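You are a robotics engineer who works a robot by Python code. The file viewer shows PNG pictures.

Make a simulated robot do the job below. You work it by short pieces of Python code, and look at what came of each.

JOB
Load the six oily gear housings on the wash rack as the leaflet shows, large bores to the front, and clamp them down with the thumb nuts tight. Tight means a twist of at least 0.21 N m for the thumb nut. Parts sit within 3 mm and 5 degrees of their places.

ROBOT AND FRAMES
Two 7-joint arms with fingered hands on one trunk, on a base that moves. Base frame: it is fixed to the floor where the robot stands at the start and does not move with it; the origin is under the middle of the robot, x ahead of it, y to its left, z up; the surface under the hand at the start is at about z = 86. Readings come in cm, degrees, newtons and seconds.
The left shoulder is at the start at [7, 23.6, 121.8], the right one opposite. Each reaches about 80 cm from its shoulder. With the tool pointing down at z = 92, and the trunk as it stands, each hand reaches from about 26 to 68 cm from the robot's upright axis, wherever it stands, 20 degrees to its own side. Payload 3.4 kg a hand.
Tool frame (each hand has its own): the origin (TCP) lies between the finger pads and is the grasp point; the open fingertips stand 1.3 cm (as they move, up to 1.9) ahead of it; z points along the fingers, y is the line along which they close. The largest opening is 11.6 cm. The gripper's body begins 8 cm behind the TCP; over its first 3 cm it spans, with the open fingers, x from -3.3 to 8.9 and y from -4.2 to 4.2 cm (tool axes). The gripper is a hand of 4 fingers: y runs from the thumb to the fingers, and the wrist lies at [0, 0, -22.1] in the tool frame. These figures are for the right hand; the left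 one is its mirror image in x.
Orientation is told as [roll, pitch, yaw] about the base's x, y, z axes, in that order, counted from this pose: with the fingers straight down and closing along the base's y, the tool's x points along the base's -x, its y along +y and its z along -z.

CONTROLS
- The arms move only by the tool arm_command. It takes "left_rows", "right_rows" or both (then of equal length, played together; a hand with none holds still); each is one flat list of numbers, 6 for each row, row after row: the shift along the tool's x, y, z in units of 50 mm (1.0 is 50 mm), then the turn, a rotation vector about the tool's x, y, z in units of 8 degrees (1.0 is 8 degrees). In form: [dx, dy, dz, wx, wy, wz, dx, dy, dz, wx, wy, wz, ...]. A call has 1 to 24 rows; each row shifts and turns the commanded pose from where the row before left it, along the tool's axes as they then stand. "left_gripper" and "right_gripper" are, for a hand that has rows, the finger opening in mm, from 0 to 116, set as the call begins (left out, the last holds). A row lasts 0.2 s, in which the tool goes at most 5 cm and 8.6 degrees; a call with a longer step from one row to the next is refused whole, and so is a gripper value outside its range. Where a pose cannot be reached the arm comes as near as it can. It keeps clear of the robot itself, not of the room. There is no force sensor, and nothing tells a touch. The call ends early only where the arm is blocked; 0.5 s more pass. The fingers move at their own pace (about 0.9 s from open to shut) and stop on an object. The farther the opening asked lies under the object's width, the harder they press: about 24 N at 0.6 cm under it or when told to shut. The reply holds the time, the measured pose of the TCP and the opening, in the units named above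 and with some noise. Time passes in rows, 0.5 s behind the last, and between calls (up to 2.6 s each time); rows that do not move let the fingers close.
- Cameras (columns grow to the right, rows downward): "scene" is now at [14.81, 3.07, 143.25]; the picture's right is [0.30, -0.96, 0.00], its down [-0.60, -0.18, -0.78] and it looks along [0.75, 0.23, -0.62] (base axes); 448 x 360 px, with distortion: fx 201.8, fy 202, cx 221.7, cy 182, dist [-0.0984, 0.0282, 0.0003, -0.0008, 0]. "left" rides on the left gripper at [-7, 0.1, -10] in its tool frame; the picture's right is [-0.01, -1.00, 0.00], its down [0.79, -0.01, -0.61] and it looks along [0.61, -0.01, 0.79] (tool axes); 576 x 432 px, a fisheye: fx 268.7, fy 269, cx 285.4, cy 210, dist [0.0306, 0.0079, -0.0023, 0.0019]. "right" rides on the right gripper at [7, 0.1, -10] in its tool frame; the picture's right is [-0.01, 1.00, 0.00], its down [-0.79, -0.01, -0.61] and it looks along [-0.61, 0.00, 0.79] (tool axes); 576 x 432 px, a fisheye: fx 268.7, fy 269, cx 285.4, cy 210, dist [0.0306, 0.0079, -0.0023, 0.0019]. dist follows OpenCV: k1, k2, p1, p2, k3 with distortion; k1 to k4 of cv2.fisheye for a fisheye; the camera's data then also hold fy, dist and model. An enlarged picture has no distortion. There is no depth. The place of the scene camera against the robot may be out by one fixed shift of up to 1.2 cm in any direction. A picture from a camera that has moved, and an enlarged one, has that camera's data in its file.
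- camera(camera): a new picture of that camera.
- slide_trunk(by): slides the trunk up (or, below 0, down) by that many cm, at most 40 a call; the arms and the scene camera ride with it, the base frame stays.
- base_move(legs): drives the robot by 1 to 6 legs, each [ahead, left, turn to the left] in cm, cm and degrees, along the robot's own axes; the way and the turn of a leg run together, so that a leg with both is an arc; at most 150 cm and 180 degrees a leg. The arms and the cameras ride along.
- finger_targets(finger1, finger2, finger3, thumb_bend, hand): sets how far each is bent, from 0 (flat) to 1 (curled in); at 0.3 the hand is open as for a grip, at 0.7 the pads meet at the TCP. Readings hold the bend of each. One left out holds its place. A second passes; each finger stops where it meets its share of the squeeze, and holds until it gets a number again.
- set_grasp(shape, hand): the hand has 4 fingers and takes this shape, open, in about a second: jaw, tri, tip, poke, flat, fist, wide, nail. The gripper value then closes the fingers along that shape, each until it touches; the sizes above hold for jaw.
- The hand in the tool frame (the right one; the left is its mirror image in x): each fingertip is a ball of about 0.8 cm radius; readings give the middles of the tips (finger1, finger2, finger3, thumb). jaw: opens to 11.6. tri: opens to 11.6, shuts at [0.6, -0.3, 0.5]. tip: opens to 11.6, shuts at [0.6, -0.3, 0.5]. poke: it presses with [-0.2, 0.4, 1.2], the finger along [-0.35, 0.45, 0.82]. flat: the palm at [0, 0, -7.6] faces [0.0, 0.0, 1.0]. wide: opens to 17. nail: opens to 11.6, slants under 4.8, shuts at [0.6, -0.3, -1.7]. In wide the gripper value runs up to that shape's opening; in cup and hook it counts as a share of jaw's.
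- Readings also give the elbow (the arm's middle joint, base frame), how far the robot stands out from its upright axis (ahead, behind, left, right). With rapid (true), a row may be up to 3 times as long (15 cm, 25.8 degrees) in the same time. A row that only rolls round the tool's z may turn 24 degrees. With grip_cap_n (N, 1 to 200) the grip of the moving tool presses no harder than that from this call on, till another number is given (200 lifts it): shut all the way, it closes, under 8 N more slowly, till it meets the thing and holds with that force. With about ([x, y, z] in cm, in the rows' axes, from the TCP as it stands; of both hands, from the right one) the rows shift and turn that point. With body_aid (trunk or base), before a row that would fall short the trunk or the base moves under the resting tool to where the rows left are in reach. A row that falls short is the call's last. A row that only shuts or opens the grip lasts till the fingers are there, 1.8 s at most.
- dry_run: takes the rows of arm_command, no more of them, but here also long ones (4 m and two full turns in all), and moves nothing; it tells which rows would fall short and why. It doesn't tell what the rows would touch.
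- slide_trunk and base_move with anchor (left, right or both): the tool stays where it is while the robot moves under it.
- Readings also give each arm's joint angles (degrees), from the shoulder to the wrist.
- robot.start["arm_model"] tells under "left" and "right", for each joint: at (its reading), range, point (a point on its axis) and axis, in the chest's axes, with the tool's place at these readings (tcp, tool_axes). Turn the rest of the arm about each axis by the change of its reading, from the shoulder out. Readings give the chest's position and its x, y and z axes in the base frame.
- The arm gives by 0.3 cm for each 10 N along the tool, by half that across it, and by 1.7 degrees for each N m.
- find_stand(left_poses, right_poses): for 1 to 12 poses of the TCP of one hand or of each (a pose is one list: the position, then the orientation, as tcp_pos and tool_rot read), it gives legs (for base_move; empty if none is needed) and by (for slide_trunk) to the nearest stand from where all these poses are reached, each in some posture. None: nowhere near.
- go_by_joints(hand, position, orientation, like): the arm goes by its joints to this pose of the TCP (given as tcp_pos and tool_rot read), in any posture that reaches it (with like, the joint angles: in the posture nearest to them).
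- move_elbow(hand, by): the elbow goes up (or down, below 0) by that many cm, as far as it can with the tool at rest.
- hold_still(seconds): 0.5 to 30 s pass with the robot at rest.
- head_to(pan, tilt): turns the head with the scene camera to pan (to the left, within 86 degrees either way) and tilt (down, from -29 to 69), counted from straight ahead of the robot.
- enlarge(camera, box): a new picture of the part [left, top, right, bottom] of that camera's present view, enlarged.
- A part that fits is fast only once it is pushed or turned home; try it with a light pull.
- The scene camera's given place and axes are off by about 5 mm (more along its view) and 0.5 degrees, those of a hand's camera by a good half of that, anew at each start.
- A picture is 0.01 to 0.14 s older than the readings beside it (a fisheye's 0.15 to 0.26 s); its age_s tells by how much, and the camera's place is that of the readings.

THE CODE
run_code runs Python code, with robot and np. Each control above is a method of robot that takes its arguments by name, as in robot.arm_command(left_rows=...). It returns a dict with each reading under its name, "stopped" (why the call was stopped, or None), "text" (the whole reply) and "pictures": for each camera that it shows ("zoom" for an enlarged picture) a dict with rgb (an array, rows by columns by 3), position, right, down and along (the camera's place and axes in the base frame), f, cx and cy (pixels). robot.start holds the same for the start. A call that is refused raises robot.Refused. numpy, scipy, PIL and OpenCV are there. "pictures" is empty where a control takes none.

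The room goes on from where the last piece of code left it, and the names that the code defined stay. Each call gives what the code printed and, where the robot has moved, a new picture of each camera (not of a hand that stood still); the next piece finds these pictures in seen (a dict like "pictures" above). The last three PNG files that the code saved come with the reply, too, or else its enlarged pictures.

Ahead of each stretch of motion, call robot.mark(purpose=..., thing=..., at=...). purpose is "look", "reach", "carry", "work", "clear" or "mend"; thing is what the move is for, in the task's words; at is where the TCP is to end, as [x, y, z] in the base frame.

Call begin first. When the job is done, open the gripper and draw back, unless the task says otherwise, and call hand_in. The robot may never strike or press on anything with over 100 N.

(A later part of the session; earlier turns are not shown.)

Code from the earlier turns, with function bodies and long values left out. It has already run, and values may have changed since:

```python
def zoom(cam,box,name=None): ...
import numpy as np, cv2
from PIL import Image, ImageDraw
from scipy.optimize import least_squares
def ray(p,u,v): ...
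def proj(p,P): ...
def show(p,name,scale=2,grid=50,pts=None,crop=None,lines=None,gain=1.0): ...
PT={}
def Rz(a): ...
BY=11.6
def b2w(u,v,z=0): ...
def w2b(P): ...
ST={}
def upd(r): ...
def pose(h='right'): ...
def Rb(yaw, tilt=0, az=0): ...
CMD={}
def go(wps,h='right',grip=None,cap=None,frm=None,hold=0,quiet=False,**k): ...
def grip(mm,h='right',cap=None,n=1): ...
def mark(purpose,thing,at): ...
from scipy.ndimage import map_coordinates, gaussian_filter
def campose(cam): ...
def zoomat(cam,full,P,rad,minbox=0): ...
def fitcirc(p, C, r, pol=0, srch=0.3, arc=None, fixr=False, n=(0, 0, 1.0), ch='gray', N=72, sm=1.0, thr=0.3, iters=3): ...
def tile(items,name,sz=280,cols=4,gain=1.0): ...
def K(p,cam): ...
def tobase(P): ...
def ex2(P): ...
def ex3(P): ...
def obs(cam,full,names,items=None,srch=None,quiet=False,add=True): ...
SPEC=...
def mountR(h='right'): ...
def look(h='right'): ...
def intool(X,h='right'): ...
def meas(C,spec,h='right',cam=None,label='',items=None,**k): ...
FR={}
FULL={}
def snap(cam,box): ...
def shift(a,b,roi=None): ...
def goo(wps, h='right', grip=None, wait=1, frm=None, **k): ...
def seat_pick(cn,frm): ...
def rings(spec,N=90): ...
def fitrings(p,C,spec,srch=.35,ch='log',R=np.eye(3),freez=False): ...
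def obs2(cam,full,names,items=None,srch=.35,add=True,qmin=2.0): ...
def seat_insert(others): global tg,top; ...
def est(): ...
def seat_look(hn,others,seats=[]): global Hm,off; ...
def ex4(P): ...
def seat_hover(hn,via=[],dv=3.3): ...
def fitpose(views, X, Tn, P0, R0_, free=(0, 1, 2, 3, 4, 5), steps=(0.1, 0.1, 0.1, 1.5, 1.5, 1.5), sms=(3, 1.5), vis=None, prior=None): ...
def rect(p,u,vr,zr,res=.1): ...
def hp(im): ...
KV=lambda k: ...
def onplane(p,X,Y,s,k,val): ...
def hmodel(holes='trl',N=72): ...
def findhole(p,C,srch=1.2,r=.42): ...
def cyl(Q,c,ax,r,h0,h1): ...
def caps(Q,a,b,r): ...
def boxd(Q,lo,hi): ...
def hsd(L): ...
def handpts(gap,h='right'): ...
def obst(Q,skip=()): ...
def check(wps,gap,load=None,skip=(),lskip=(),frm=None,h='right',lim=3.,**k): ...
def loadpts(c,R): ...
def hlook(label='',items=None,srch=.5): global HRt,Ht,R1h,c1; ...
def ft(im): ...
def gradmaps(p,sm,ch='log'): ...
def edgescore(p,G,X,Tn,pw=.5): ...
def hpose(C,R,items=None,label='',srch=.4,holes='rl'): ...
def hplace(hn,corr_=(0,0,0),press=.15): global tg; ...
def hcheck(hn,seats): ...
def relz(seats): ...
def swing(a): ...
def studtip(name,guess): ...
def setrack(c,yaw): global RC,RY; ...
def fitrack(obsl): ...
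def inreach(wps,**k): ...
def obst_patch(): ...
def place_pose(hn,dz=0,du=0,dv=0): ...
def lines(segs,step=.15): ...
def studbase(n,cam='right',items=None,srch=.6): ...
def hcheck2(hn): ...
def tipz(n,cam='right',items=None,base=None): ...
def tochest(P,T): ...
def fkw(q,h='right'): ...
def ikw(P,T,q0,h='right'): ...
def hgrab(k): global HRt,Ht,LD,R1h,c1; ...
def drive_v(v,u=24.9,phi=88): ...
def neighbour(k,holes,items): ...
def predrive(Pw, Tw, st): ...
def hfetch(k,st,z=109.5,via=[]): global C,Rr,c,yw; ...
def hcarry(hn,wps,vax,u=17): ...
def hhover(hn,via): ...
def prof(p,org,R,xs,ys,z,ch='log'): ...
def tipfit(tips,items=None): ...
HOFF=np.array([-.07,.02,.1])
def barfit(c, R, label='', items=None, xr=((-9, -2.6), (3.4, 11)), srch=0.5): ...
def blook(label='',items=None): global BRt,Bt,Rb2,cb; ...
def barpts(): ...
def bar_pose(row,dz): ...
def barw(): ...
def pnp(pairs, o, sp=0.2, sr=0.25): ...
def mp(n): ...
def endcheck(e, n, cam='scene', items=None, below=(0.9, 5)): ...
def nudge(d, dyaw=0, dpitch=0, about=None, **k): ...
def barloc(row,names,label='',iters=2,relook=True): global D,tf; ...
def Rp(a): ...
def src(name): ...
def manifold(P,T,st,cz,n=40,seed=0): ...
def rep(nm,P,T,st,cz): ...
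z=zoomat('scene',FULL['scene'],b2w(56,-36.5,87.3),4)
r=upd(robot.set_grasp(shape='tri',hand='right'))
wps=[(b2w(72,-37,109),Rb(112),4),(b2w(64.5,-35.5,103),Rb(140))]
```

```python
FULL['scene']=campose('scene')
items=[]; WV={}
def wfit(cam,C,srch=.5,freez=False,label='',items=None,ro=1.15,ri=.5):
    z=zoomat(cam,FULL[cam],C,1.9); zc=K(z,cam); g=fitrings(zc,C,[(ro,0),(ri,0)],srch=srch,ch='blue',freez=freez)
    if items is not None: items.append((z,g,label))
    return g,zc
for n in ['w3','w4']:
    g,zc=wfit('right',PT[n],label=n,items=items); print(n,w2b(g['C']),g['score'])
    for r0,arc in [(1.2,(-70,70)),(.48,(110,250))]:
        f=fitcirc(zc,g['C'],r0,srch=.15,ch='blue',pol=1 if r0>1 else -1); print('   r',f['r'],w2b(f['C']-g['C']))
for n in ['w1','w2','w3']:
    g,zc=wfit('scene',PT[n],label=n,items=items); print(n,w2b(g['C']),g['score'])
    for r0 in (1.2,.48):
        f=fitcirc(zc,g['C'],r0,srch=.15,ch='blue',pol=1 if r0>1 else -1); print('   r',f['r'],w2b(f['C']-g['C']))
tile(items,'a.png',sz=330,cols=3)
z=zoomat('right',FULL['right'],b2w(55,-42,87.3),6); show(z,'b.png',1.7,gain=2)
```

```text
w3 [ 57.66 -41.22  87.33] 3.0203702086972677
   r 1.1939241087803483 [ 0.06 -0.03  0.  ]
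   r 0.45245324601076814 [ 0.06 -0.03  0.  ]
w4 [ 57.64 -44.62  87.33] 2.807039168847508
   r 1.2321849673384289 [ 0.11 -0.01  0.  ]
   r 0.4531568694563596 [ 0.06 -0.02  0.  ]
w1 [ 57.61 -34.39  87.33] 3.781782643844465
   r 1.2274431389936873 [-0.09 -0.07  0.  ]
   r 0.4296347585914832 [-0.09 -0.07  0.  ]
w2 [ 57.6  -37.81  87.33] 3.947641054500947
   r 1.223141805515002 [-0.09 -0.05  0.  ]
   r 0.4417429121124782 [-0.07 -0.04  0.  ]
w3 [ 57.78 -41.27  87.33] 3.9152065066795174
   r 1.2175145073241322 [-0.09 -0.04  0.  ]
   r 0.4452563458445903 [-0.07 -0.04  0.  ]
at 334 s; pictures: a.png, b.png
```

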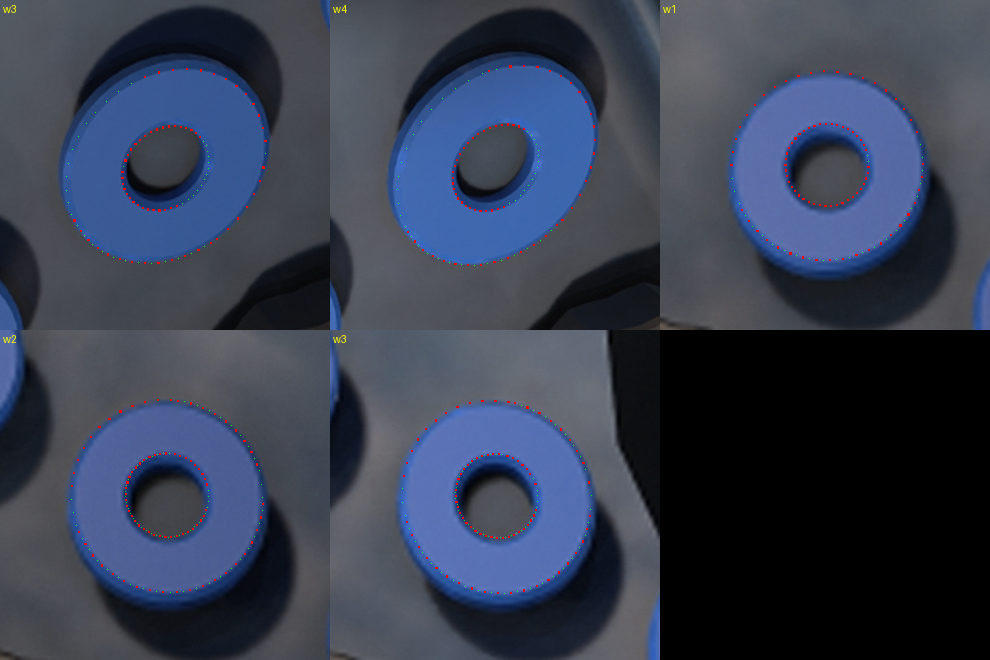

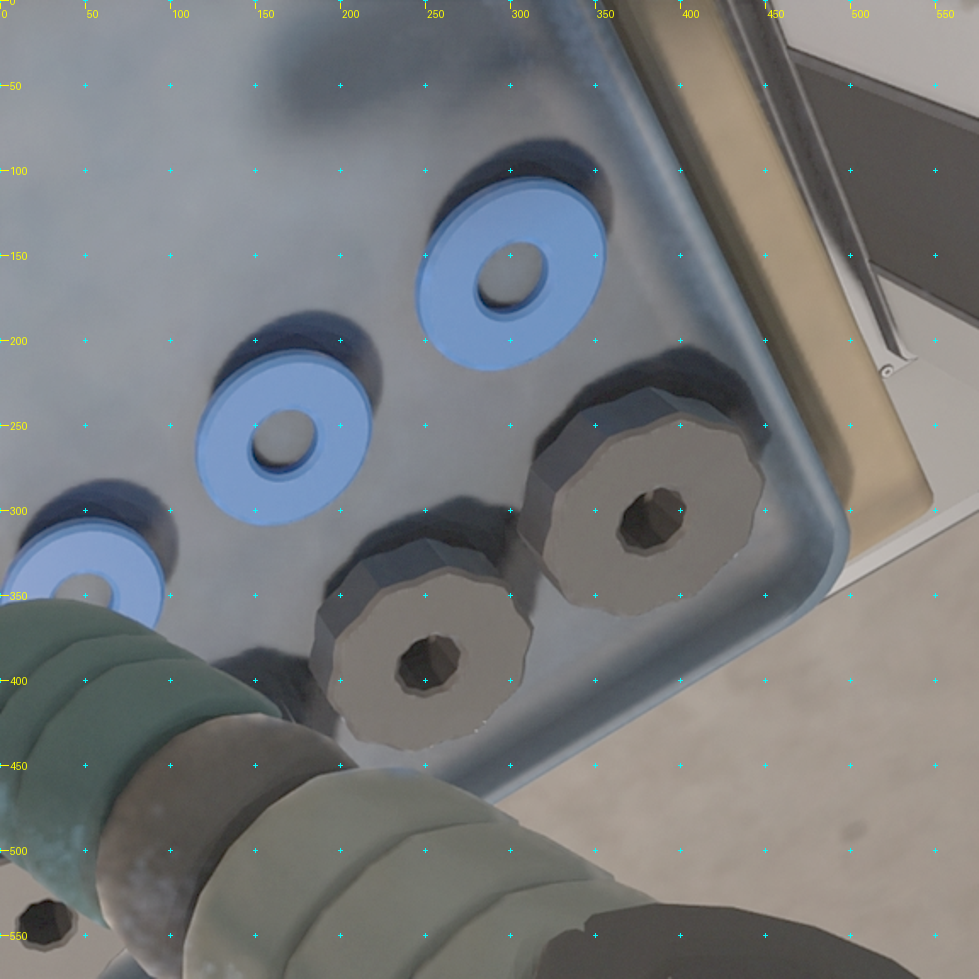

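```python
def edgefit(zc,img,model,x0,prior,srch=(.3,.12,.06),sig=.012,thr=.35):
    # model(x) -> points, outward directions, sign (+1: brighter inside, 0: either); edges are sought along the outward direction
    x=np.array(x0,float); H,W=img.shape; g=gaussian_filter(img,1.2)
    for s_ in srch:
        X,Nn,pol=model(x); t=np.linspace(-s_,s_,41); q0=proj(zc,X); nn=proj(zc,X+Nn[0]*.01)-q0; tt=proj(zc,X+Nn[1]*.01)-q0
        tt/=np.linalg.norm(tt,axis=1)[:,None]; n2=np.c_[tt[:,1],-tt[:,0]]; n2*=np.sign((n2*nn).sum(1))[:,None]
        ppc=zc['f']/np.linalg.norm(X.mean(0)-zc['position']); uv=q0[:,None]+n2[:,None]*(t*ppc)[None,:,None]
        I=map_coordinates(g,[uv[...,1]-.5,uv[...,0]-.5],order=1,mode='nearest'); d=-np.gradient(I,axis=1); d=np.where(pol[:,None]==0,np.abs(d),d*pol[:,None])
        k=np.clip(d.argmax(1),1,39); i=np.arange(len(X)); y0,y1,y2=d[i,k-1],d[i,k],d[i,k+1]; off=np.clip(.5*(y0-y2)/np.minimum(y0-2*y1+y2,-1e-9),-1,1)
        E=q0+n2*((t[k]+off*(t[1]-t[0]))*ppc)[:,None]; ok=(y1>thr*np.percentile(y1,75))&(k>1)&(k<39)&(E[:,0]>2)&(E[:,0]<W-2)&(E[:,1]>2)&(E[:,1]<H-2)
        def res(y): return np.r_[((proj(zc,model(y)[0])-E)*n2).sum(1)[ok]/ppc/sig,(y-x0)/prior]
        f=least_squares(res,x,loss='cauchy' if s_<.2 else 'soft_l1'); x=f.x
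    r=res(x)[:ok.sum()]*sig; inl=np.abs(r)<.025
    return x,dict(ring=proj(zc,model(x)[0]),pts=E[ok][inl],n=inl.sum()/len(X),rms=float(np.sqrt(np.mean(r[inl]**2))) if inl.any() else 9)
WH=[.085]
def discmodel(o,ro=1.2,ri=.45,n0=(0,0,1.),N=64):
    n0=np.array(n0,float)
    def m(x):
        C=x[:3]; n=n0+np.r_[np.radians(x[3:5]),0]; n/=np.linalg.norm(n); hh=x[5] if len(x)>5 else WH[0]
        e1=C-o; e1=e1-n*(e1@n); e1/=np.linalg.norm(e1); e2=np.cross(n,e1); X=[];A=[];B=[]
        for r,sg,M in ((ro,1,N),(ri,-1,N//2)):
            a=(np.arange(M)+.5)*2*np.pi/M; d=np.cos(a)[:,None]*e1+np.sin(a)[:,None]*e2
            X.append(C+r*d+n*(hh*sg*np.sign(np.cos(a)))[:,None]); A.append(d*sg); B.append(np.cross(n,d))
        return np.vstack(X),(np.vstack(A),np.vstack(B)),np.ones(N+N//2)
    return m
def washer(C,cam='right',items=None,label='',pz=.3,tilt=3,srch=(.4,.15,.06),n0=(0,0,1.),hh=False):
    z=zoomat(cam,FULL[cam],C,2.0); zc=K(z,cam); a=z['rgb'].astype(float); img=a[...,2]-a[...,1]
    x0=np.r_[C,0,0]; pr=np.array([1,1,pz,tilt,tilt])
    if hh: x0=np.r_[x0,WH[0]]; pr=np.r_[pr,.1]
    x,g=edgefit(zc,img,discmodel(np.array(zc['position']),n0=n0),x0,pr,srch)
    if items is not None: items.append((z,g,label))
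    n=np.array(n0)+np.r_[np.radians(x[3:5]),0]; n/=np.linalg.norm(n)
    print('washer',label,w2b(x[:3]),'in tool',intool(x[:3]) if cam=='right' else '','tilt',np.degrees(w2b(n)[:2]).round(1),x[5:],'inliers %.2f rms %.3f'%(g['n'],g['rms'])); return x[:3],n
items=[]
for n in ['w3','w4']: washer(PT[n]-[0,0,.12],label=n,items=items,hh=True,tilt=.05)
for n in ['w1','w2','w3']: washer(PT[n]-[0,0,.12],'scene',label=n,items=items,hh=True,tilt=.05,pz=.01)
tile(items,'a.png',sz=250,cols=5)
GP=np.array([-1.97,.02,.6])   # the middle of the far pair's tips in the tool
Tw=Rb(225); W1=b2w(57.55,-34.45,87.2); Pw=W1-Tw@GP
wps=[(Pw+b2w(1,0,7.5),Rb(200),3),(Pw+[0,0,3],Tw)]
check(wps,3.4); inreach(wps+[(Pw,Tw)])
```

```text
washer w3 [ 57.68 -41.26  87.15] in tool [-1.71  8.62 15.83] tilt [ 0. -0.] [0.1] inliers 1.00 rms 0.004
washer w4 [ 57.66 -44.65  87.15] in tool [ 0.45 11.24 15.81] tilt [0. 0.] [0.1] inliers 1.00 rms 0.005
washer w1 [ 57.56 -34.43  87.21] in tool  tilt [-0. -0.] [0.1] inliers 0.98 rms 0.009
washer w2 [ 57.56 -37.84  87.21] in tool  tilt [-0. -0.] [0.06] inliers 0.88 rms 0.010
washer w3 [ 57.73 -41.3   87.21] in tool  tilt [-0. -0.] [0.08] inliers 0.95 rms 0.009
clearance: {'hand-kit': (0.2, [59.0, -33.0, 91.0])}
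dry 15 rows: every row is in reach
at 334 s; pictures: scene, a.png
```

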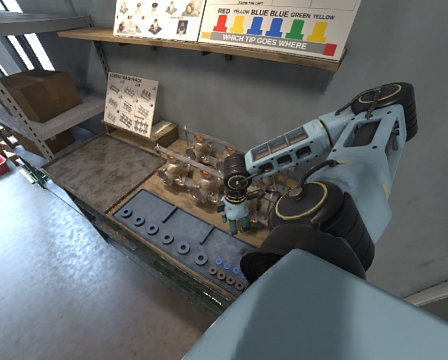

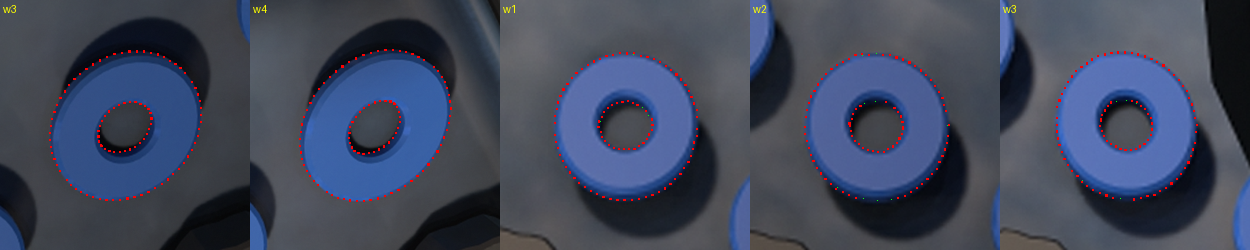

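```python
WH[0]=.1
mark('reach','washer',Pw)
go(wps,frm=CMD['right']); look(); items=[]
Cw,nw=washer(W1,label='w1',items=items,tilt=.3)
print(ST['right_fingertips'])
z=zoomat('right',FULL['right'],FR['right'][0]+FR['right'][1]@[-1,0,1.5],5.5); zc=K(z,'right')
im=Image.fromarray((255*(z['rgb']/255.)**(1/1.5)).astype(np.uint8)).resize((1000,1000)); d=ImageDraw.Draw(im); P,T=FR['right']
for t in ST['right_fingertips']:
    X=P+T@(np.array(t)+HOFF); u,v=proj(zc,[X])[0]*1000/576; r_=.8*zc['f']/np.linalg.norm(X-zc['position'])*1000/576; d.ellipse([u-r_,v-r_,u+r_,v+r_],outline='yellow')
im.save('b.png'); tile(items,'a.png',sz=400)
```

```text
14 rows; err [-0.01 -0.33  0.13]
t=337.4 right tcp [ 64.36 -20.85  90.93] bench [ 58.85 -33.37  90.93] rot [   0.1    0.3 -135.1] gap 3.32 q [  36   82  -84  121 -126   55    4] elbow [ 75. -52. 132.] chest z 137.1
washer w1 [ 57.46 -34.48  87.2 ] in tool [-1.86 -0.12  3.73] tilt [0.3 0.2] [] inliers 0.99 rms 0.004
[[1.93, 2.47, 0.51], [-1.94, 2.34, 0.51], [-1.9, -2.39, 0.51], [1.83, -2.5, 0.48]]
at 337 s; pictures: scene, right, b.png, a.png
```

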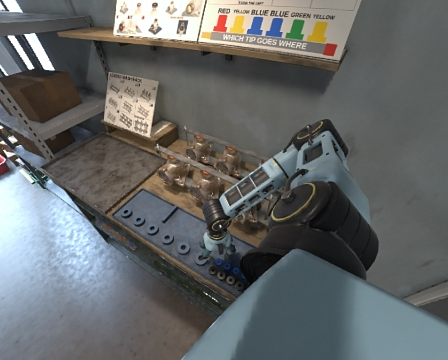

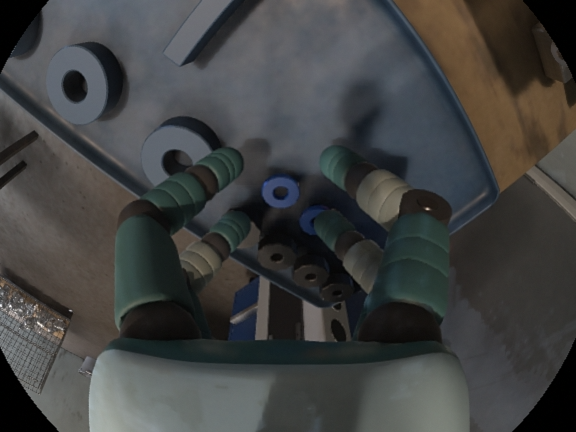

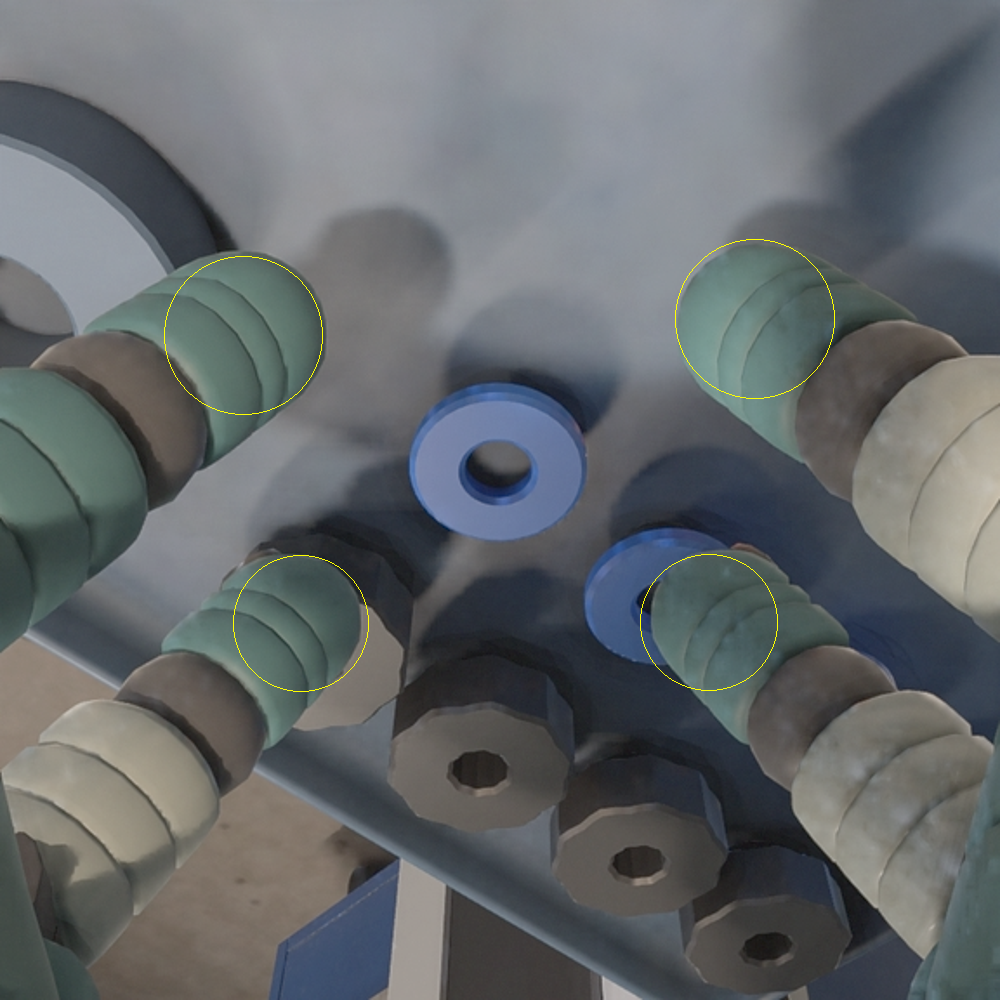

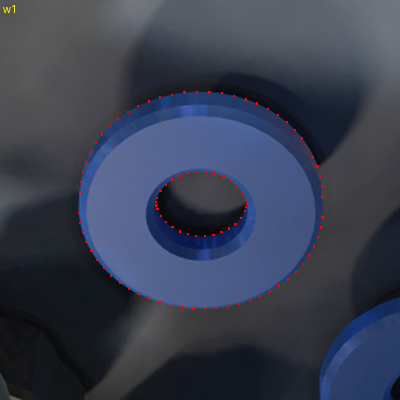

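```python
Pw=Cw+[0,0,.04]-Tw@GP
mark('reach','washer',Pw)
go([(Pw,Tw)],frm=FR['right'],v=1.5); look(); items=[]
Cw,nw=washer(Cw,label='w1',items=items,tilt=.3)
def handview(name='b.png',c=(-1,0,1.),rad=5,gain=1.5,sz=900):
    z=zoomat('right',FULL['right'],FR['right'][0]+FR['right'][1]@np.array(c),rad)
    Image.fromarray((255*(z['rgb']/255.)**(1/gain)).astype(np.uint8)).resize((sz,sz),Image.BICUBIC).save(name)
handview(); print(ST['right_fingertips'])
```

```text
5 rows; err [-0.17 -0.05 -0.01]
t=338.8 right tcp [ 64.12 -20.61  87.83] bench [ 58.67 -33.08  87.83] rot [   0.     0.  -134.7] gap 3.32 q [  39   77  -90  115 -128   52    4] elbow [ 74. -50. 130.] chest z 137.15
washer w1 [ 57.53 -34.46  87.2 ] in tool [-1.95  0.06  0.51] tilt [0.3 0.3] [] inliers 0.99 rms 0.006
[[1.93, 2.47, 0.51], [-1.94, 2.34, 0.51], [-1.9, -2.39, 0.51], [1.83, -2.5, 0.48]]
at 339 s; pictures: scene, right, b.png
```

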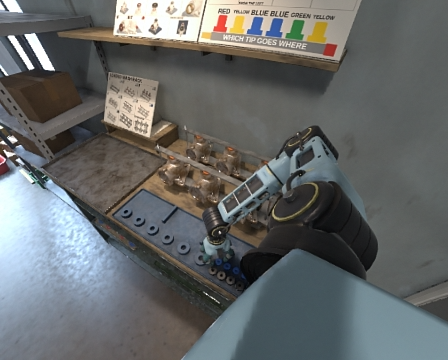

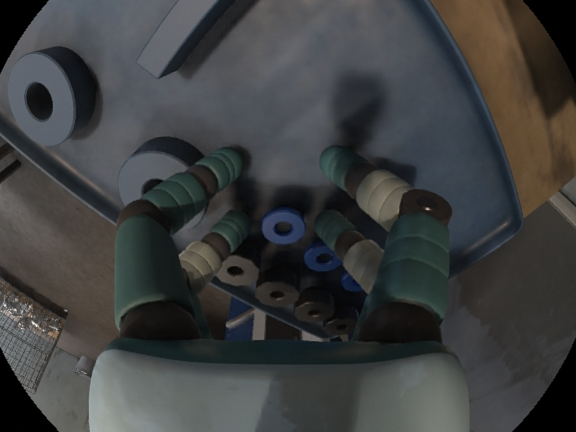

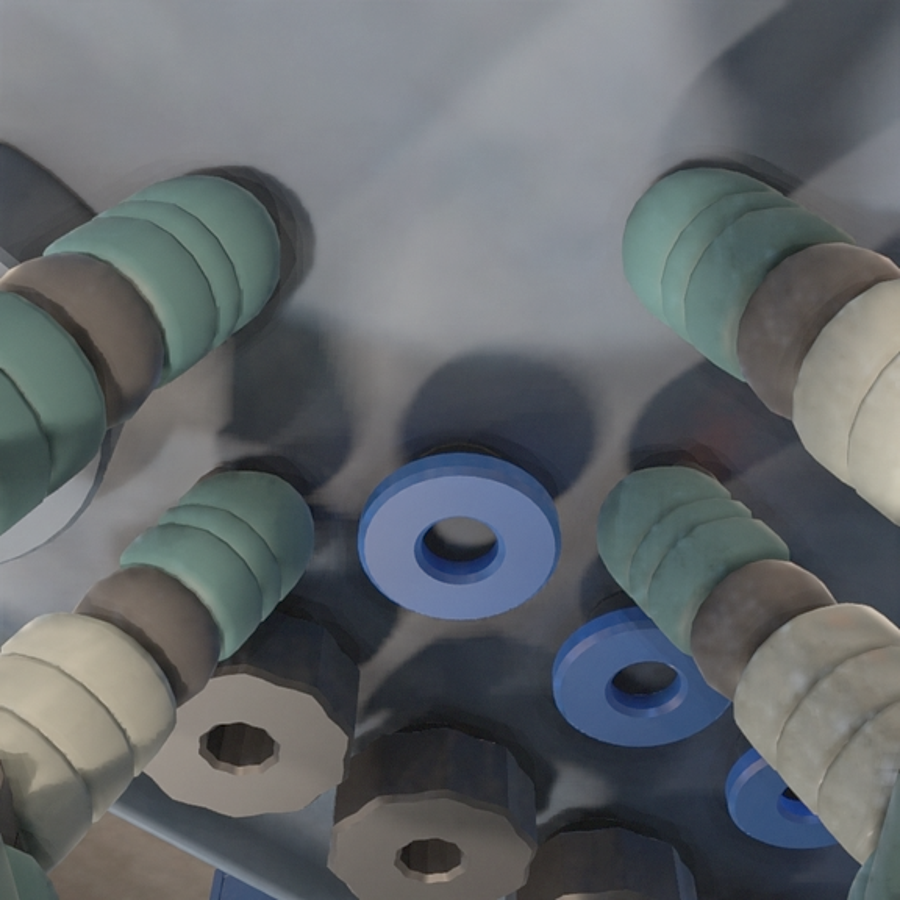

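```python
grip(17,cap=10)
look(); Cw,nw=washer(Cw,label='pinched',tilt=10)
mark('carry','washer',CMD['right'][0]+[0,0,1.5])
go([(CMD['right'][0]+[0,0,1.5],Tw)],frm=CMD['right'],v=.8); look(); items=[]
Cw,nw=washer(FR['right'][0]+FR['right'][1]@GP,label='lifted',items=items,tilt=10)
handview(); print(ST['right_fingertips'])
```

```text
gap 1.68 bend [0.72, 0.68, 0.68, 0.66] tips [[1.85, 0.68, 0.0], [-1.88, 1.12, 0.34], [-1.94, -1.19, 0.21], [1.75, -0.84, 0.06]]
washer pinched [ 55.5  -36.41  84.13] in tool [-4.79 -0.05  3.61] tilt [27.2 26.2] [] inliers 0.20 rms 0.014
4 rows; err [ 0.16 -0.06  0.09]
t=341.2 right tcp [ 64.45 -20.62  89.43] bench [ 58.99 -33.16  89.43] rot [   0.     0.1 -134.7] gap 1.68 q [  40   79  -90  118 -127   53    4] elbow [ 75. -51. 131.] chest z 137.15
washer lifted [ 56.08 -35.84  86.53] in tool [-3.99 -0.08  2.75] tilt [0.3 0.1] [] inliers 0.76 rms 0.007
[[1.93, 1.59, 0.45], [-1.83, 1.67, 0.45], [-1.86, -1.59, 0.38], [1.8, -1.58, 0.37]]
at 341 s; pictures: scene, right, b.png
```

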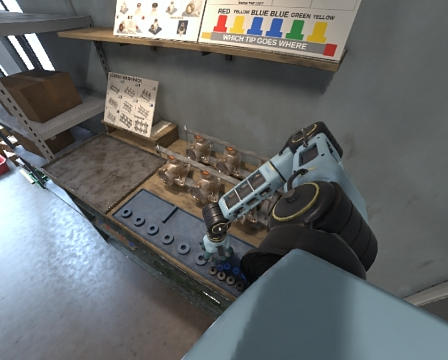

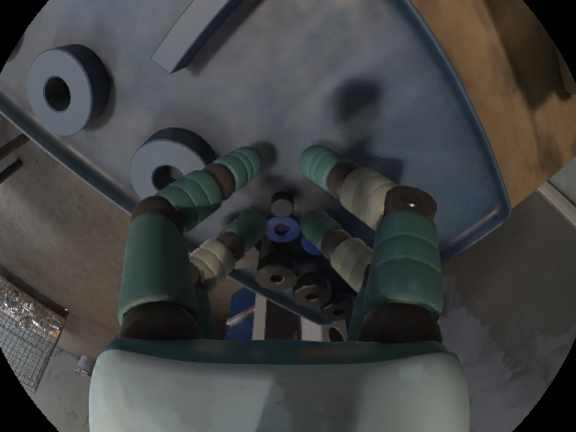

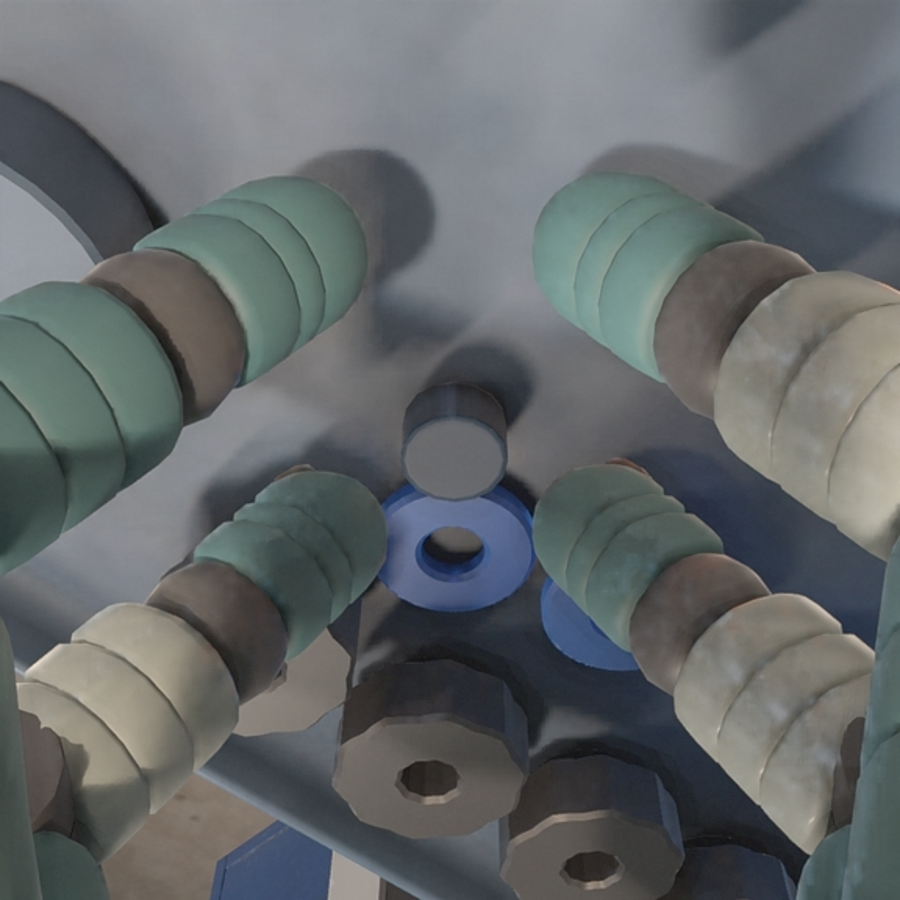

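```python
WF=b2w(56.08,-35.84,86.5); W2=b2w(57.55,-37.85,87.17)
Ph=W2-Tw@GP+[0,0,4.5]
mark('mend','washer',Ph)
go([(Ph,Tw)],frm=CMD['right'],v=2)
r=upd(robot.set_grasp(shape='nail',hand='right')); print(ST['right_fingertips'],ST['right_bend'],ST['right_finger_gap'])
mark('reach','washer',Ph+[0,0,-2.5])
go([(Ph+[0,0,-2.5],Tw)],frm=CMD['right'],v=.6,grip=34,cap=5)
print(ST['right_fingertips'],ST['right_bend'],ST['right_finger_gap'])
look(); handview(c=(-.5,0,-1),rad=5.5)
FULL['scene']=campose('scene'); z=zoomat('scene',FULL['scene'],FR['right'][0]+[0,0,2],8); show(z,'a.png',2.2,gain=1.3)
```

```text
5 rows; err [ 0.13 -0.07 -0.16]
t=342.7 right tcp [ 65.18 -23.92  92.11] bench [ 59.04 -36.54  92.11] rot [   0.     0.1 -134.7] gap 1.68 q [  38   88  -90  128 -129   53    6] elbow [ 75. -53. 134.] chest z 137.15
[[1.94, 6.43, 0.5], [-1.91, 6.31, 0.65], [-1.86, -6.39, 0.41], [1.83, -6.45, 0.51]] [0.32, 0.32, 0.32, 0.31] 11.41
7 rows; err [ 0.07 -0.1   0.01]
t=345.6 right tcp [ 65.12 -23.95  89.78] bench [ 58.97 -36.56  89.78] rot [   0.1    0.1 -134.7] gap 3.1 q [  36   84  -91  123 -132   51    7] elbow [ 75. -52. 132.] chest z 137.15
[[1.95, 2.41, -1.68], [-1.94, 2.37, -1.79], [-1.92, -2.35, -1.71], [1.83, -2.4, -1.68]] [0.63, 0.63, 0.63, 0.48] 3.1
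at 346 s; pictures: scene, right, b.png, a.png
```

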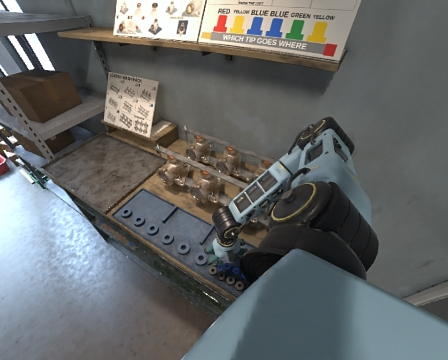

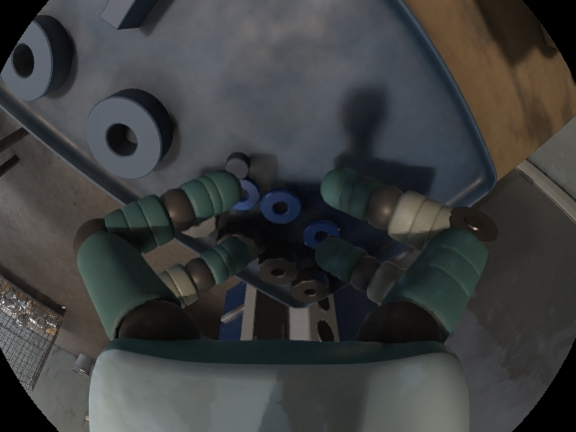

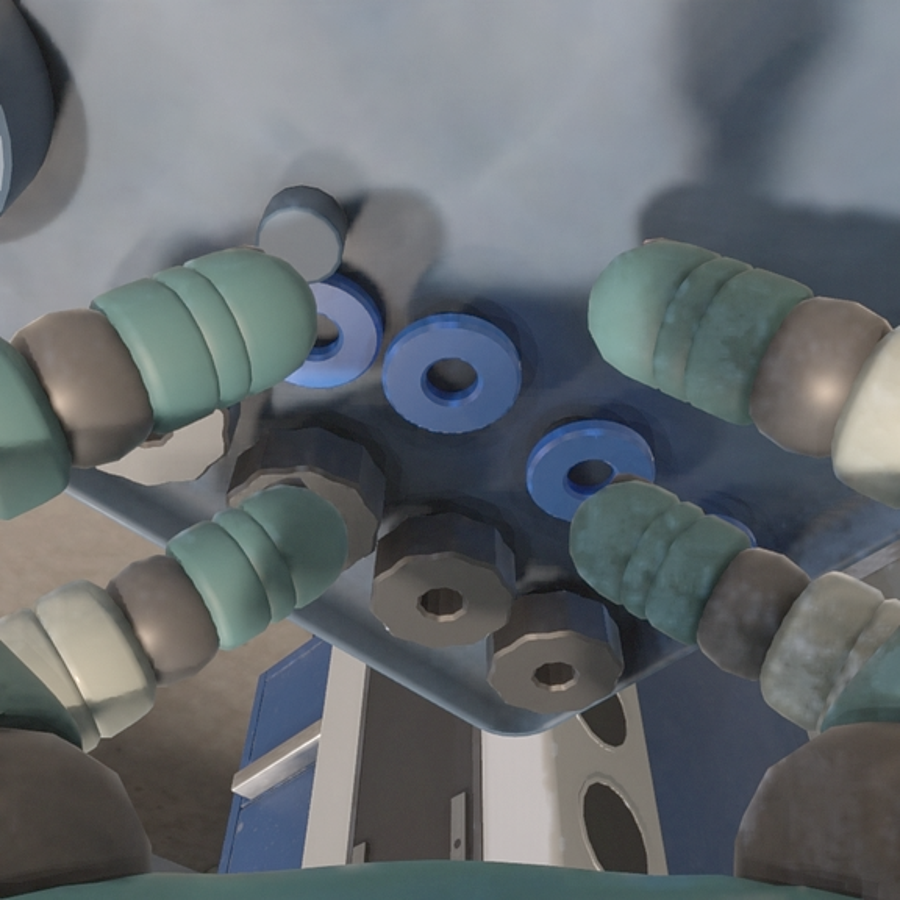

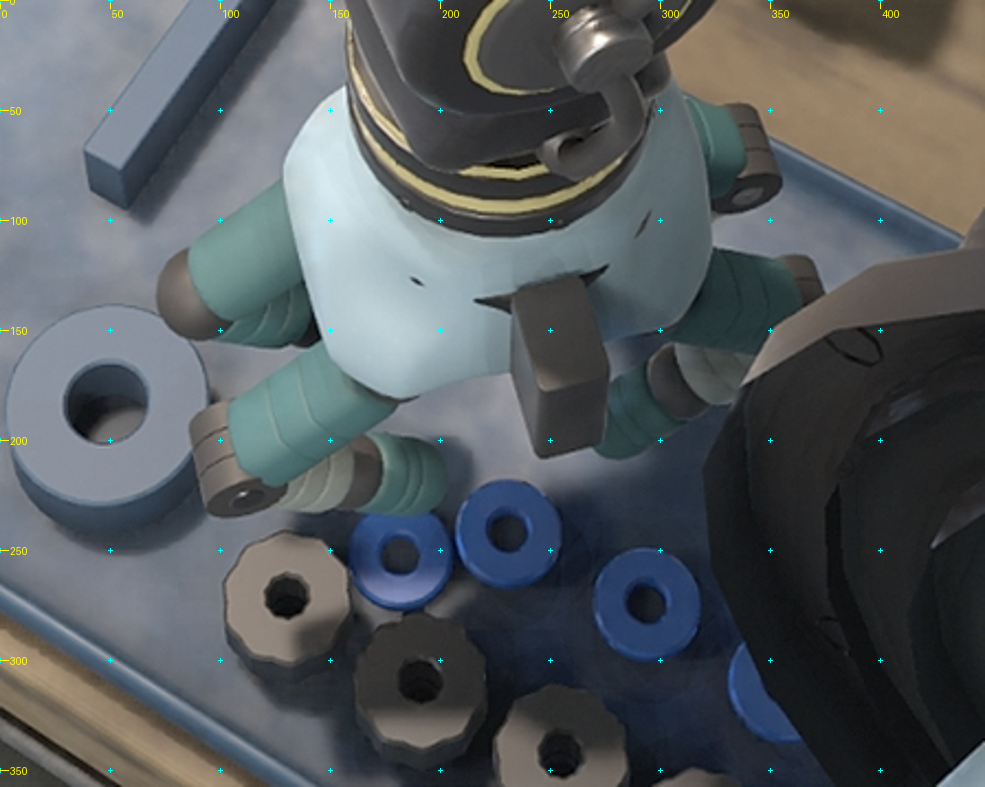

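```python
P,T=FR['right']; ims=[]
for t in [(-1.97,2.45,-1.6),(-1.97,-2.4,-1.6),(1.85,2.45,-1.6),(1.8,-2.4,-1.6)]:
    z=zoomat('right',FULL['right'],P+T@np.array(t),1.7); ims.append((z,None,str(t)))
FULL['left']=campose('left'); Pl,Tl=pose('left')
for t in [(1.9,6.6,.5),(1.9,-6.6,.5)]:
    z=zoomat('left',FULL['left'],Pl+Tl@np.array(t),1.9); ims.append((z,None,'left'+str(t)))
tile(ims,'a.png',sz=420,cols=3,gain=2.0)
items=[]; Cw,nw=washer(W2,label='w2',items=items,tilt=.3)
```

```text
washer w2 [ 57.36 -37.93  87.26] in tool [-2.05 -0.11  2.41] tilt [0.3 0.1] [] inliers 1.00 rms 0.005
at 346 s; pictures: a.png
```

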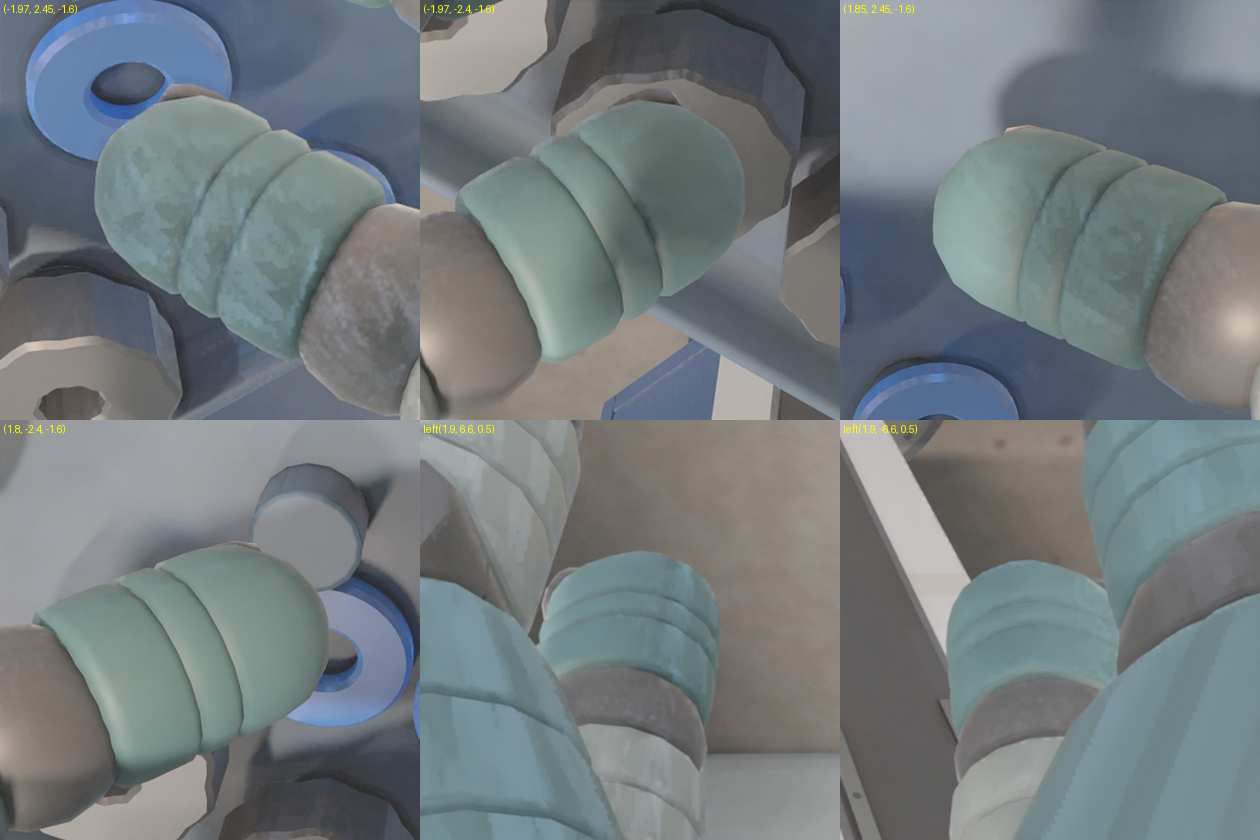

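```python
P,T=FR['right']
def onx(zc,uv,x):
    o,d=ray(zc,uv[0],uv[1]); o=T.T@(o-P); d=T.T@d; return o+d*(x-o[0])/d[0]
z=zoomat('right',FULL['right'],P+T@np.array([-.5,0,-1]),5.5); zc=K(z,'right'); k=576/900
for nm,uv,x in [('nail tip2',(628,535),-1.97),('dip2',(755,603),-1.97),('tip3',(290,542),-1.97),('dip3',(163,622),-1.97),('mid2',(850,665),-1.97),('tip1',(663,315),1.85),('dip1',(828,378),1.85)]: print(nm,onx(zc,np.array(uv)*k,x))
z=zoomat('right',FULL['right'],P+T@np.array([-1,0,1.5]),5.5); zc=K(z,'right'); k=576/1000
for nm,uv,x in [('jaw tip2',(718,620),-1.97),('dip2',(820,718),-1.97),('tip3',(294,622),-1.97),('dip3',(190,724),-1.97),('mid2',(890,790),-1.97),('tip1',(757,320),1.85),('dip1',(885,405),1.85)]: print(nm,onx(zc,np.array(uv)*k,x))
items=[]
for n in ['w3']: washer(PT[n]-[0,0,.15],label=n,items=items,tilt=.3)
FULL['scene']=campose('scene')
for n,C in [('w2',W2),('w3',PT['w3']-[0,0,.16]),('F',WF)]: washer(C,'scene',label=n,items=items,tilt=.05,pz=.01)
tile(items,'a.png',sz=250)
z=zoom('right',[150,150,430,340]); show(z,'b.png',2,gain=2.0); zq=K(z,'right')
```

```text
nail tip2 [-1.97  2.39 -1.43]
dip2 [-1.97  3.85 -2.63]
tip3 [-1.97 -2.29 -1.5 ]
dip3 [-1.97 -3.7  -2.85]
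mid2 [-1.97  4.74 -3.57]
tip1 [ 1.85  2.37 -1.73]
dip1 [ 1.85  3.82 -2.92]
jaw tip2 [-1.97  2.46  0.6 ]
dip2 [-1.97  3.33 -0.99]
tip3 [-1.97 -2.45  0.64]
dip3 [-1.97 -3.32 -1.  ]
mid2 [-1.97  3.82 -1.99]
tip1 [1.85 2.51 0.61]
dip1 [ 1.85  3.37 -1.01]
washer w3 [ 57.53 -41.38  87.24] in tool [-4.38  2.44  2.43] tilt [0.3 0. ] [] inliers 0.80 rms 0.007
washer w2 [ 57.56 -37.84  87.17] in tool  tilt [-0. -0.] [] inliers 0.94 rms 0.009
washer w3 [ 57.74 -41.3   87.17] in tool  tilt [-0. -0.] [] inliers 1.00 rms 0.010
washer F [ 56.09 -35.83  86.5 ] in tool  tilt [0. 0.] [] inliers 0.69 rms 0.011
at 346 s; pictures: a.png, b.png
```

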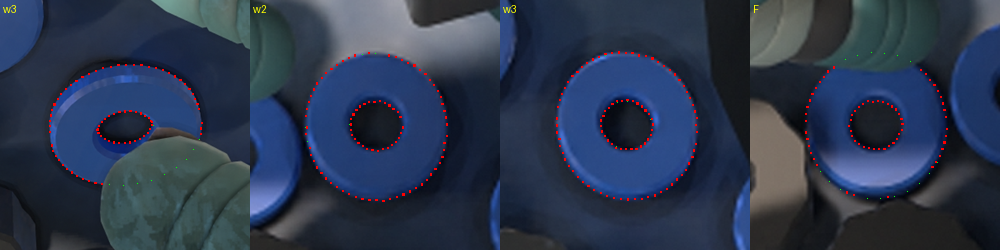

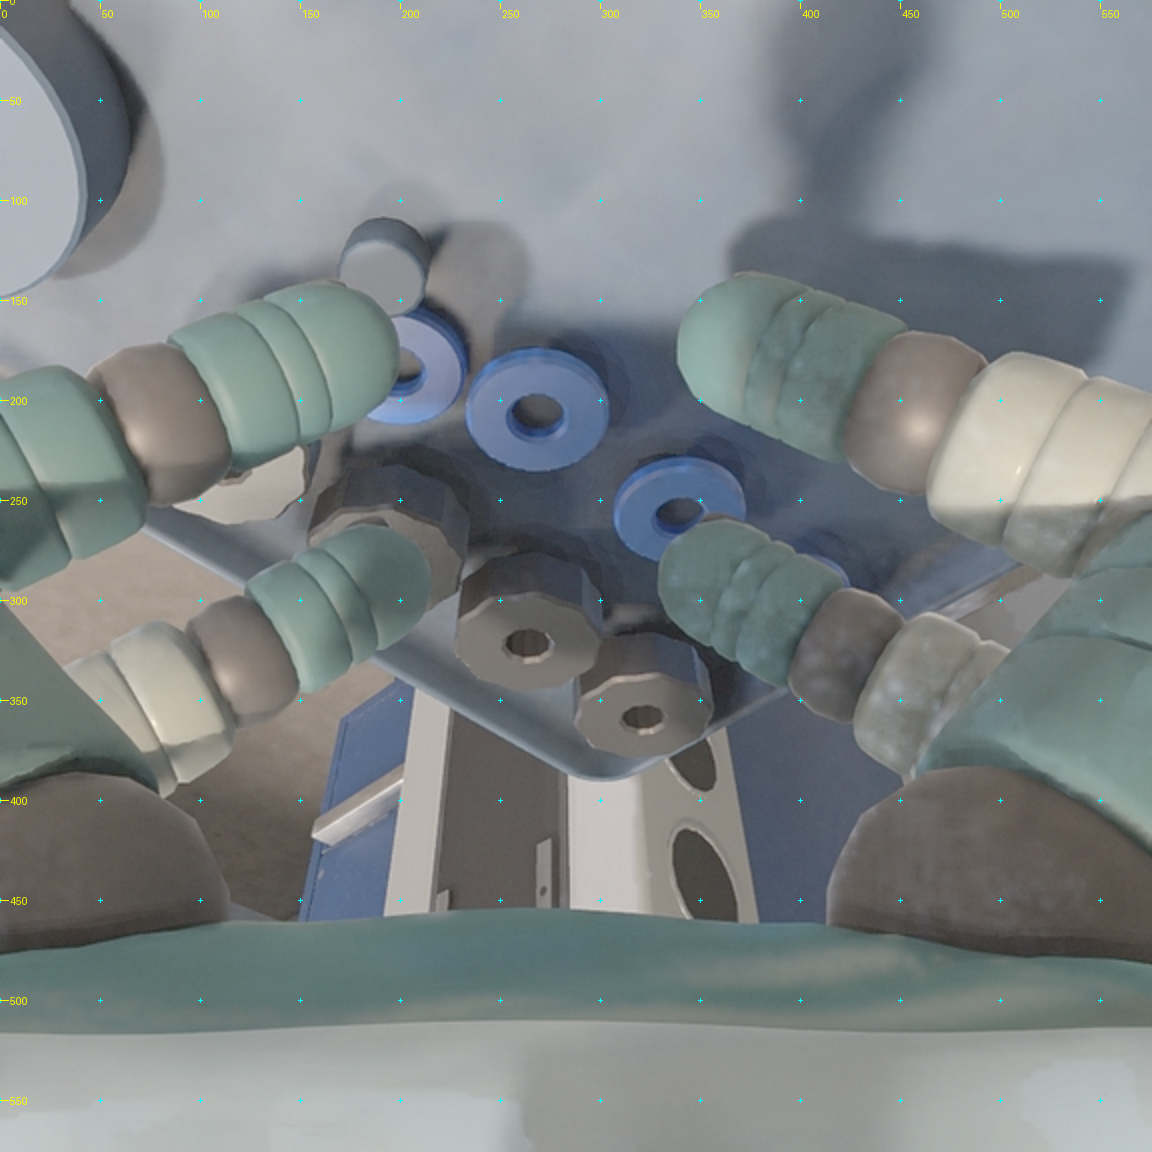

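```python
KIT={'w2':(57.56,-37.84,87.02,87.32,1.2),'w3':(57.74,-41.3,87.02,87.32,1.2),'w4':(57.72,-44.7,87.02,87.32,1.2),'F':(56.09,-35.83,86.35,86.65,1.2),
     'n1':(53.55,-34.4,86.9,88.1,1.48),'n2':(53.51,-37.77,86.9,88.1,1.48),'n3':(53.69,-41.24,86.9,88.1,1.48),'n4':(53.68,-44.62,86.9,88.1,1.48),
     'r1':(57.56,-34.43,86,87.02,.72),'r2':(57.56,-37.84,86,87.02,.72),'r3':(57.74,-41.3,86,87.02,.72),'r4':(57.72,-44.7,86,87.02,.72),'c6':(55.21,-28.41,86,88.6,2.5)}
def fingerpts(gap,shape,pairs=(1,-1)):
    sl,z0=(np.radians(28),.6) if shape!='nail' else (np.radians(50),-1.6); S=[]
    for sx in pairs:
        for sy in (1,-1):
            for l in np.arange(0,5,.25): S.append([sx*1.9-.07,sy*(gap/2+.8+l*np.sin(sl)),z0-l*np.cos(sl),.8+.04*l])
    return np.array(S),np.array([-1.97,0,z0]),np.array([1.85,0,z0])
def kitclear(P,T,S,skip=()):
    Q=(S[:,:3]@T.T+P)@Rz(BY); out={}
    for k,(u,v,z0,z1,r) in KIT.items():
        if k in skip: continue
        dr=np.hypot(Q[:,0]-u,Q[:,1]-v)-r; dz=np.maximum(Q[:,2]-z1,z0-Q[:,2])
        out[k]=(np.hypot(np.maximum(dr,0),np.maximum(dz,0))+np.minimum(np.maximum(dr,dz),0)-S[:,3]).min()
    out['rimF']=(np.hypot(Q[:,0]-51.1,np.maximum(Q[:,2]-87.2,0))-.25-S[:,3]).min(); out['rimR']=(np.hypot(Q[:,1]+47.0,np.maximum(Q[:,2]-87.2,0))-.25-S[:,3]).min()
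    k=min(out,key=out.get); return out[k],k
def bestyaw(name,zc_,gap,shape,skip=()):
    S,Gf,Gn=fingerpts(gap,shape); C=b2w(KIT[name][0],KIT[name][1],zc_); res=[]
    for yw in range(0,360,5):
        T=Rb(yw); c,k=kitclear(C-T@Gf,T,S,(name,)+tuple(skip)); res.append((round(c,2),yw,k))
    res.sort(reverse=True); print(name,shape,zc_,res[:6])
for sh in ('jaw','nail'):
    for zz in (87.2,87.4): bestyaw('w2',zz,2.9,sh,('r2',))
    bestyaw('w3',87.2,2.9,sh,('r3',)); bestyaw('w4',87.2,2.9,sh,('r4',)); bestyaw('w3',87.2,2.9,sh,('r3','w4')); bestyaw('w2',87.2,2.9,sh,('r2','w3','w4')); bestyaw('F',87.2,2.6,sh,('w2','w3','w4'))
```

```text
w2 jaw 87.2 [(np.float64(-0.04), 150, 'w3'), (np.float64(-0.23), 155, 'w3'), (np.float64(-0.25), 225, 'F'), (np.float64(-0.25), 220, 'F'), (np.float64(-0.25), 215, 'F'), (np.float64(-0.27), 210, 'w3')]
w2 jaw 87.4 [(np.float64(0.0), 150, 'w3'), (np.float64(-0.05), 225, 'F'), (np.float64(-0.05), 220, 'F'), (np.float64(-0.05), 215, 'F'), (np.float64(-0.18), 155, 'w3'), (np.float64(-0.2), 230, 'r1')]
w3 jaw 87.2 [(np.float64(-0.08), 215, 'w2'), (np.float64(-0.09), 145, 'w4'), (np.float64(-0.22), 150, 'w4'), (np.float64(-0.24), 220, 'w2'), (np.float64(-0.27), 210, 'w2'), (np.float64(-0.35), 140, 'w4')]
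w4 jaw 87.2 [(np.float64(-0.25), 130, 'rimR'), (np.float64(-0.4), 135, 'rimR'), (np.float64(-0.53), 220, 'rimR'), (np.float64(-0.53), 140, 'rimR'), (np.float64(-0.55), 110, 'rimR'), (np.float64(-0.57), 125, 'rimR')]
w3 jaw 87.2 [(np.float64(0.16), 145, 'w2'), (np.float64(0.16), 140, 'n4'), (np.float64(-0.04), 150, 'w2'), (np.float64(-0.08), 215, 'w2'), (np.float64(-0.08), 135, 'r4'), (np.float64(-0.23), 155, 'w2')]
w2 jaw 87.2 [(np.float64(0.28), 150, 'n3'), (np.float64(0.17), 155, 'r1'), (np.float64(0.14), 145, 'n3'), (np.float64(0.01), 160, 'r1'), (np.float64(-0.03), 140, 'r3'), (np.float64(-0.13), 165, 'r1')]
F jaw 87.2 [(np.float64(-0.03), 180, 'r2'), (np.float64(-0.04), 175, 'r1'), (np.float64(-0.2), 185, 'r2'), (np.float64(-0.2), 170, 'r1'), (np.float64(-0.36), 165, 'r1'), (np.float64(-0.37), 190, 'r2')]
w2 nail 87.2 [(np.float64(-0.25), 150, 'n3'), (np.float64(-0.3), 155, 'w3'), (np.float64(-0.33), 215, 'n1'), (np.float64(-0.34), 210, 'w3'), (np.float64(-0.42), 145, 'n3'), (np.float64(-0.45), 220, 'n1')]
w2 nail 87.4 [(np.float64(-0.12), 150, 'n3'), (np.float64(-0.19), 215, 'n1'), (np.float64(-0.22), 155, 'w3'), (np.float64(-0.25), 210, 'w3'), (np.float64(-0.29), 145, 'n3'), (np.float64(-0.32), 220, 'n1')]
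w3 nail 87.2 [(np.float64(-0.16), 215, 'n2'), (np.float64(-0.27), 150, 'w4'), (np.float64(-0.3), 220, 'n2'), (np.float64(-0.31), 145, 'n4'), (np.float64(-0.34), 210, 'w2'), (np.float64(-0.44), 140, 'n4')]
w4 nail 87.2 [(np.float64(-0.4), 130, 'rimR'), (np.float64(-0.53), 135, 'rimR'), (np.float64(-0.57), 125, 'rimR'), (np.float64(-0.62), 225, 'w3'), (np.float64(-0.64), 220, 'rimR'), (np.float64(-0.64), 140, 'rimR')]
w3 nail 87.2 [(np.float64(-0.09), 150, 'n4'), (np.float64(-0.16), 215, 'n2'), (np.float64(-0.3), 220, 'n2'), (np.float64(-0.3), 155, 'w2'), (np.float64(-0.31), 145, 'n4'), (np.float64(-0.34), 210, 'w2')]
w2 nail 87.2 [(np.float64(0.0), 155, 'n3'), (np.float64(-0.06), 160, 'r1'), (np.float64(-0.2), 165, 'r1'), (np.float64(-0.25), 210, 'F'), (np.float64(-0.25), 205, 'F'), (np.float64(-0.25), 200, 'F')]
F nail 87.2 [(np.float64(-0.04), 175, 'r1'), (np.float64(-0.1), 180, 'c6'), (np.float64(-0.2), 185, 'r2'), (np.float64(-0.2), 170, 'r1'), (np.float64(-0.36), 165, 'r1'), (np.float64(-0.37), 190, 'r2')]
at 346 s; pictures: none, as the robot has not moved
```

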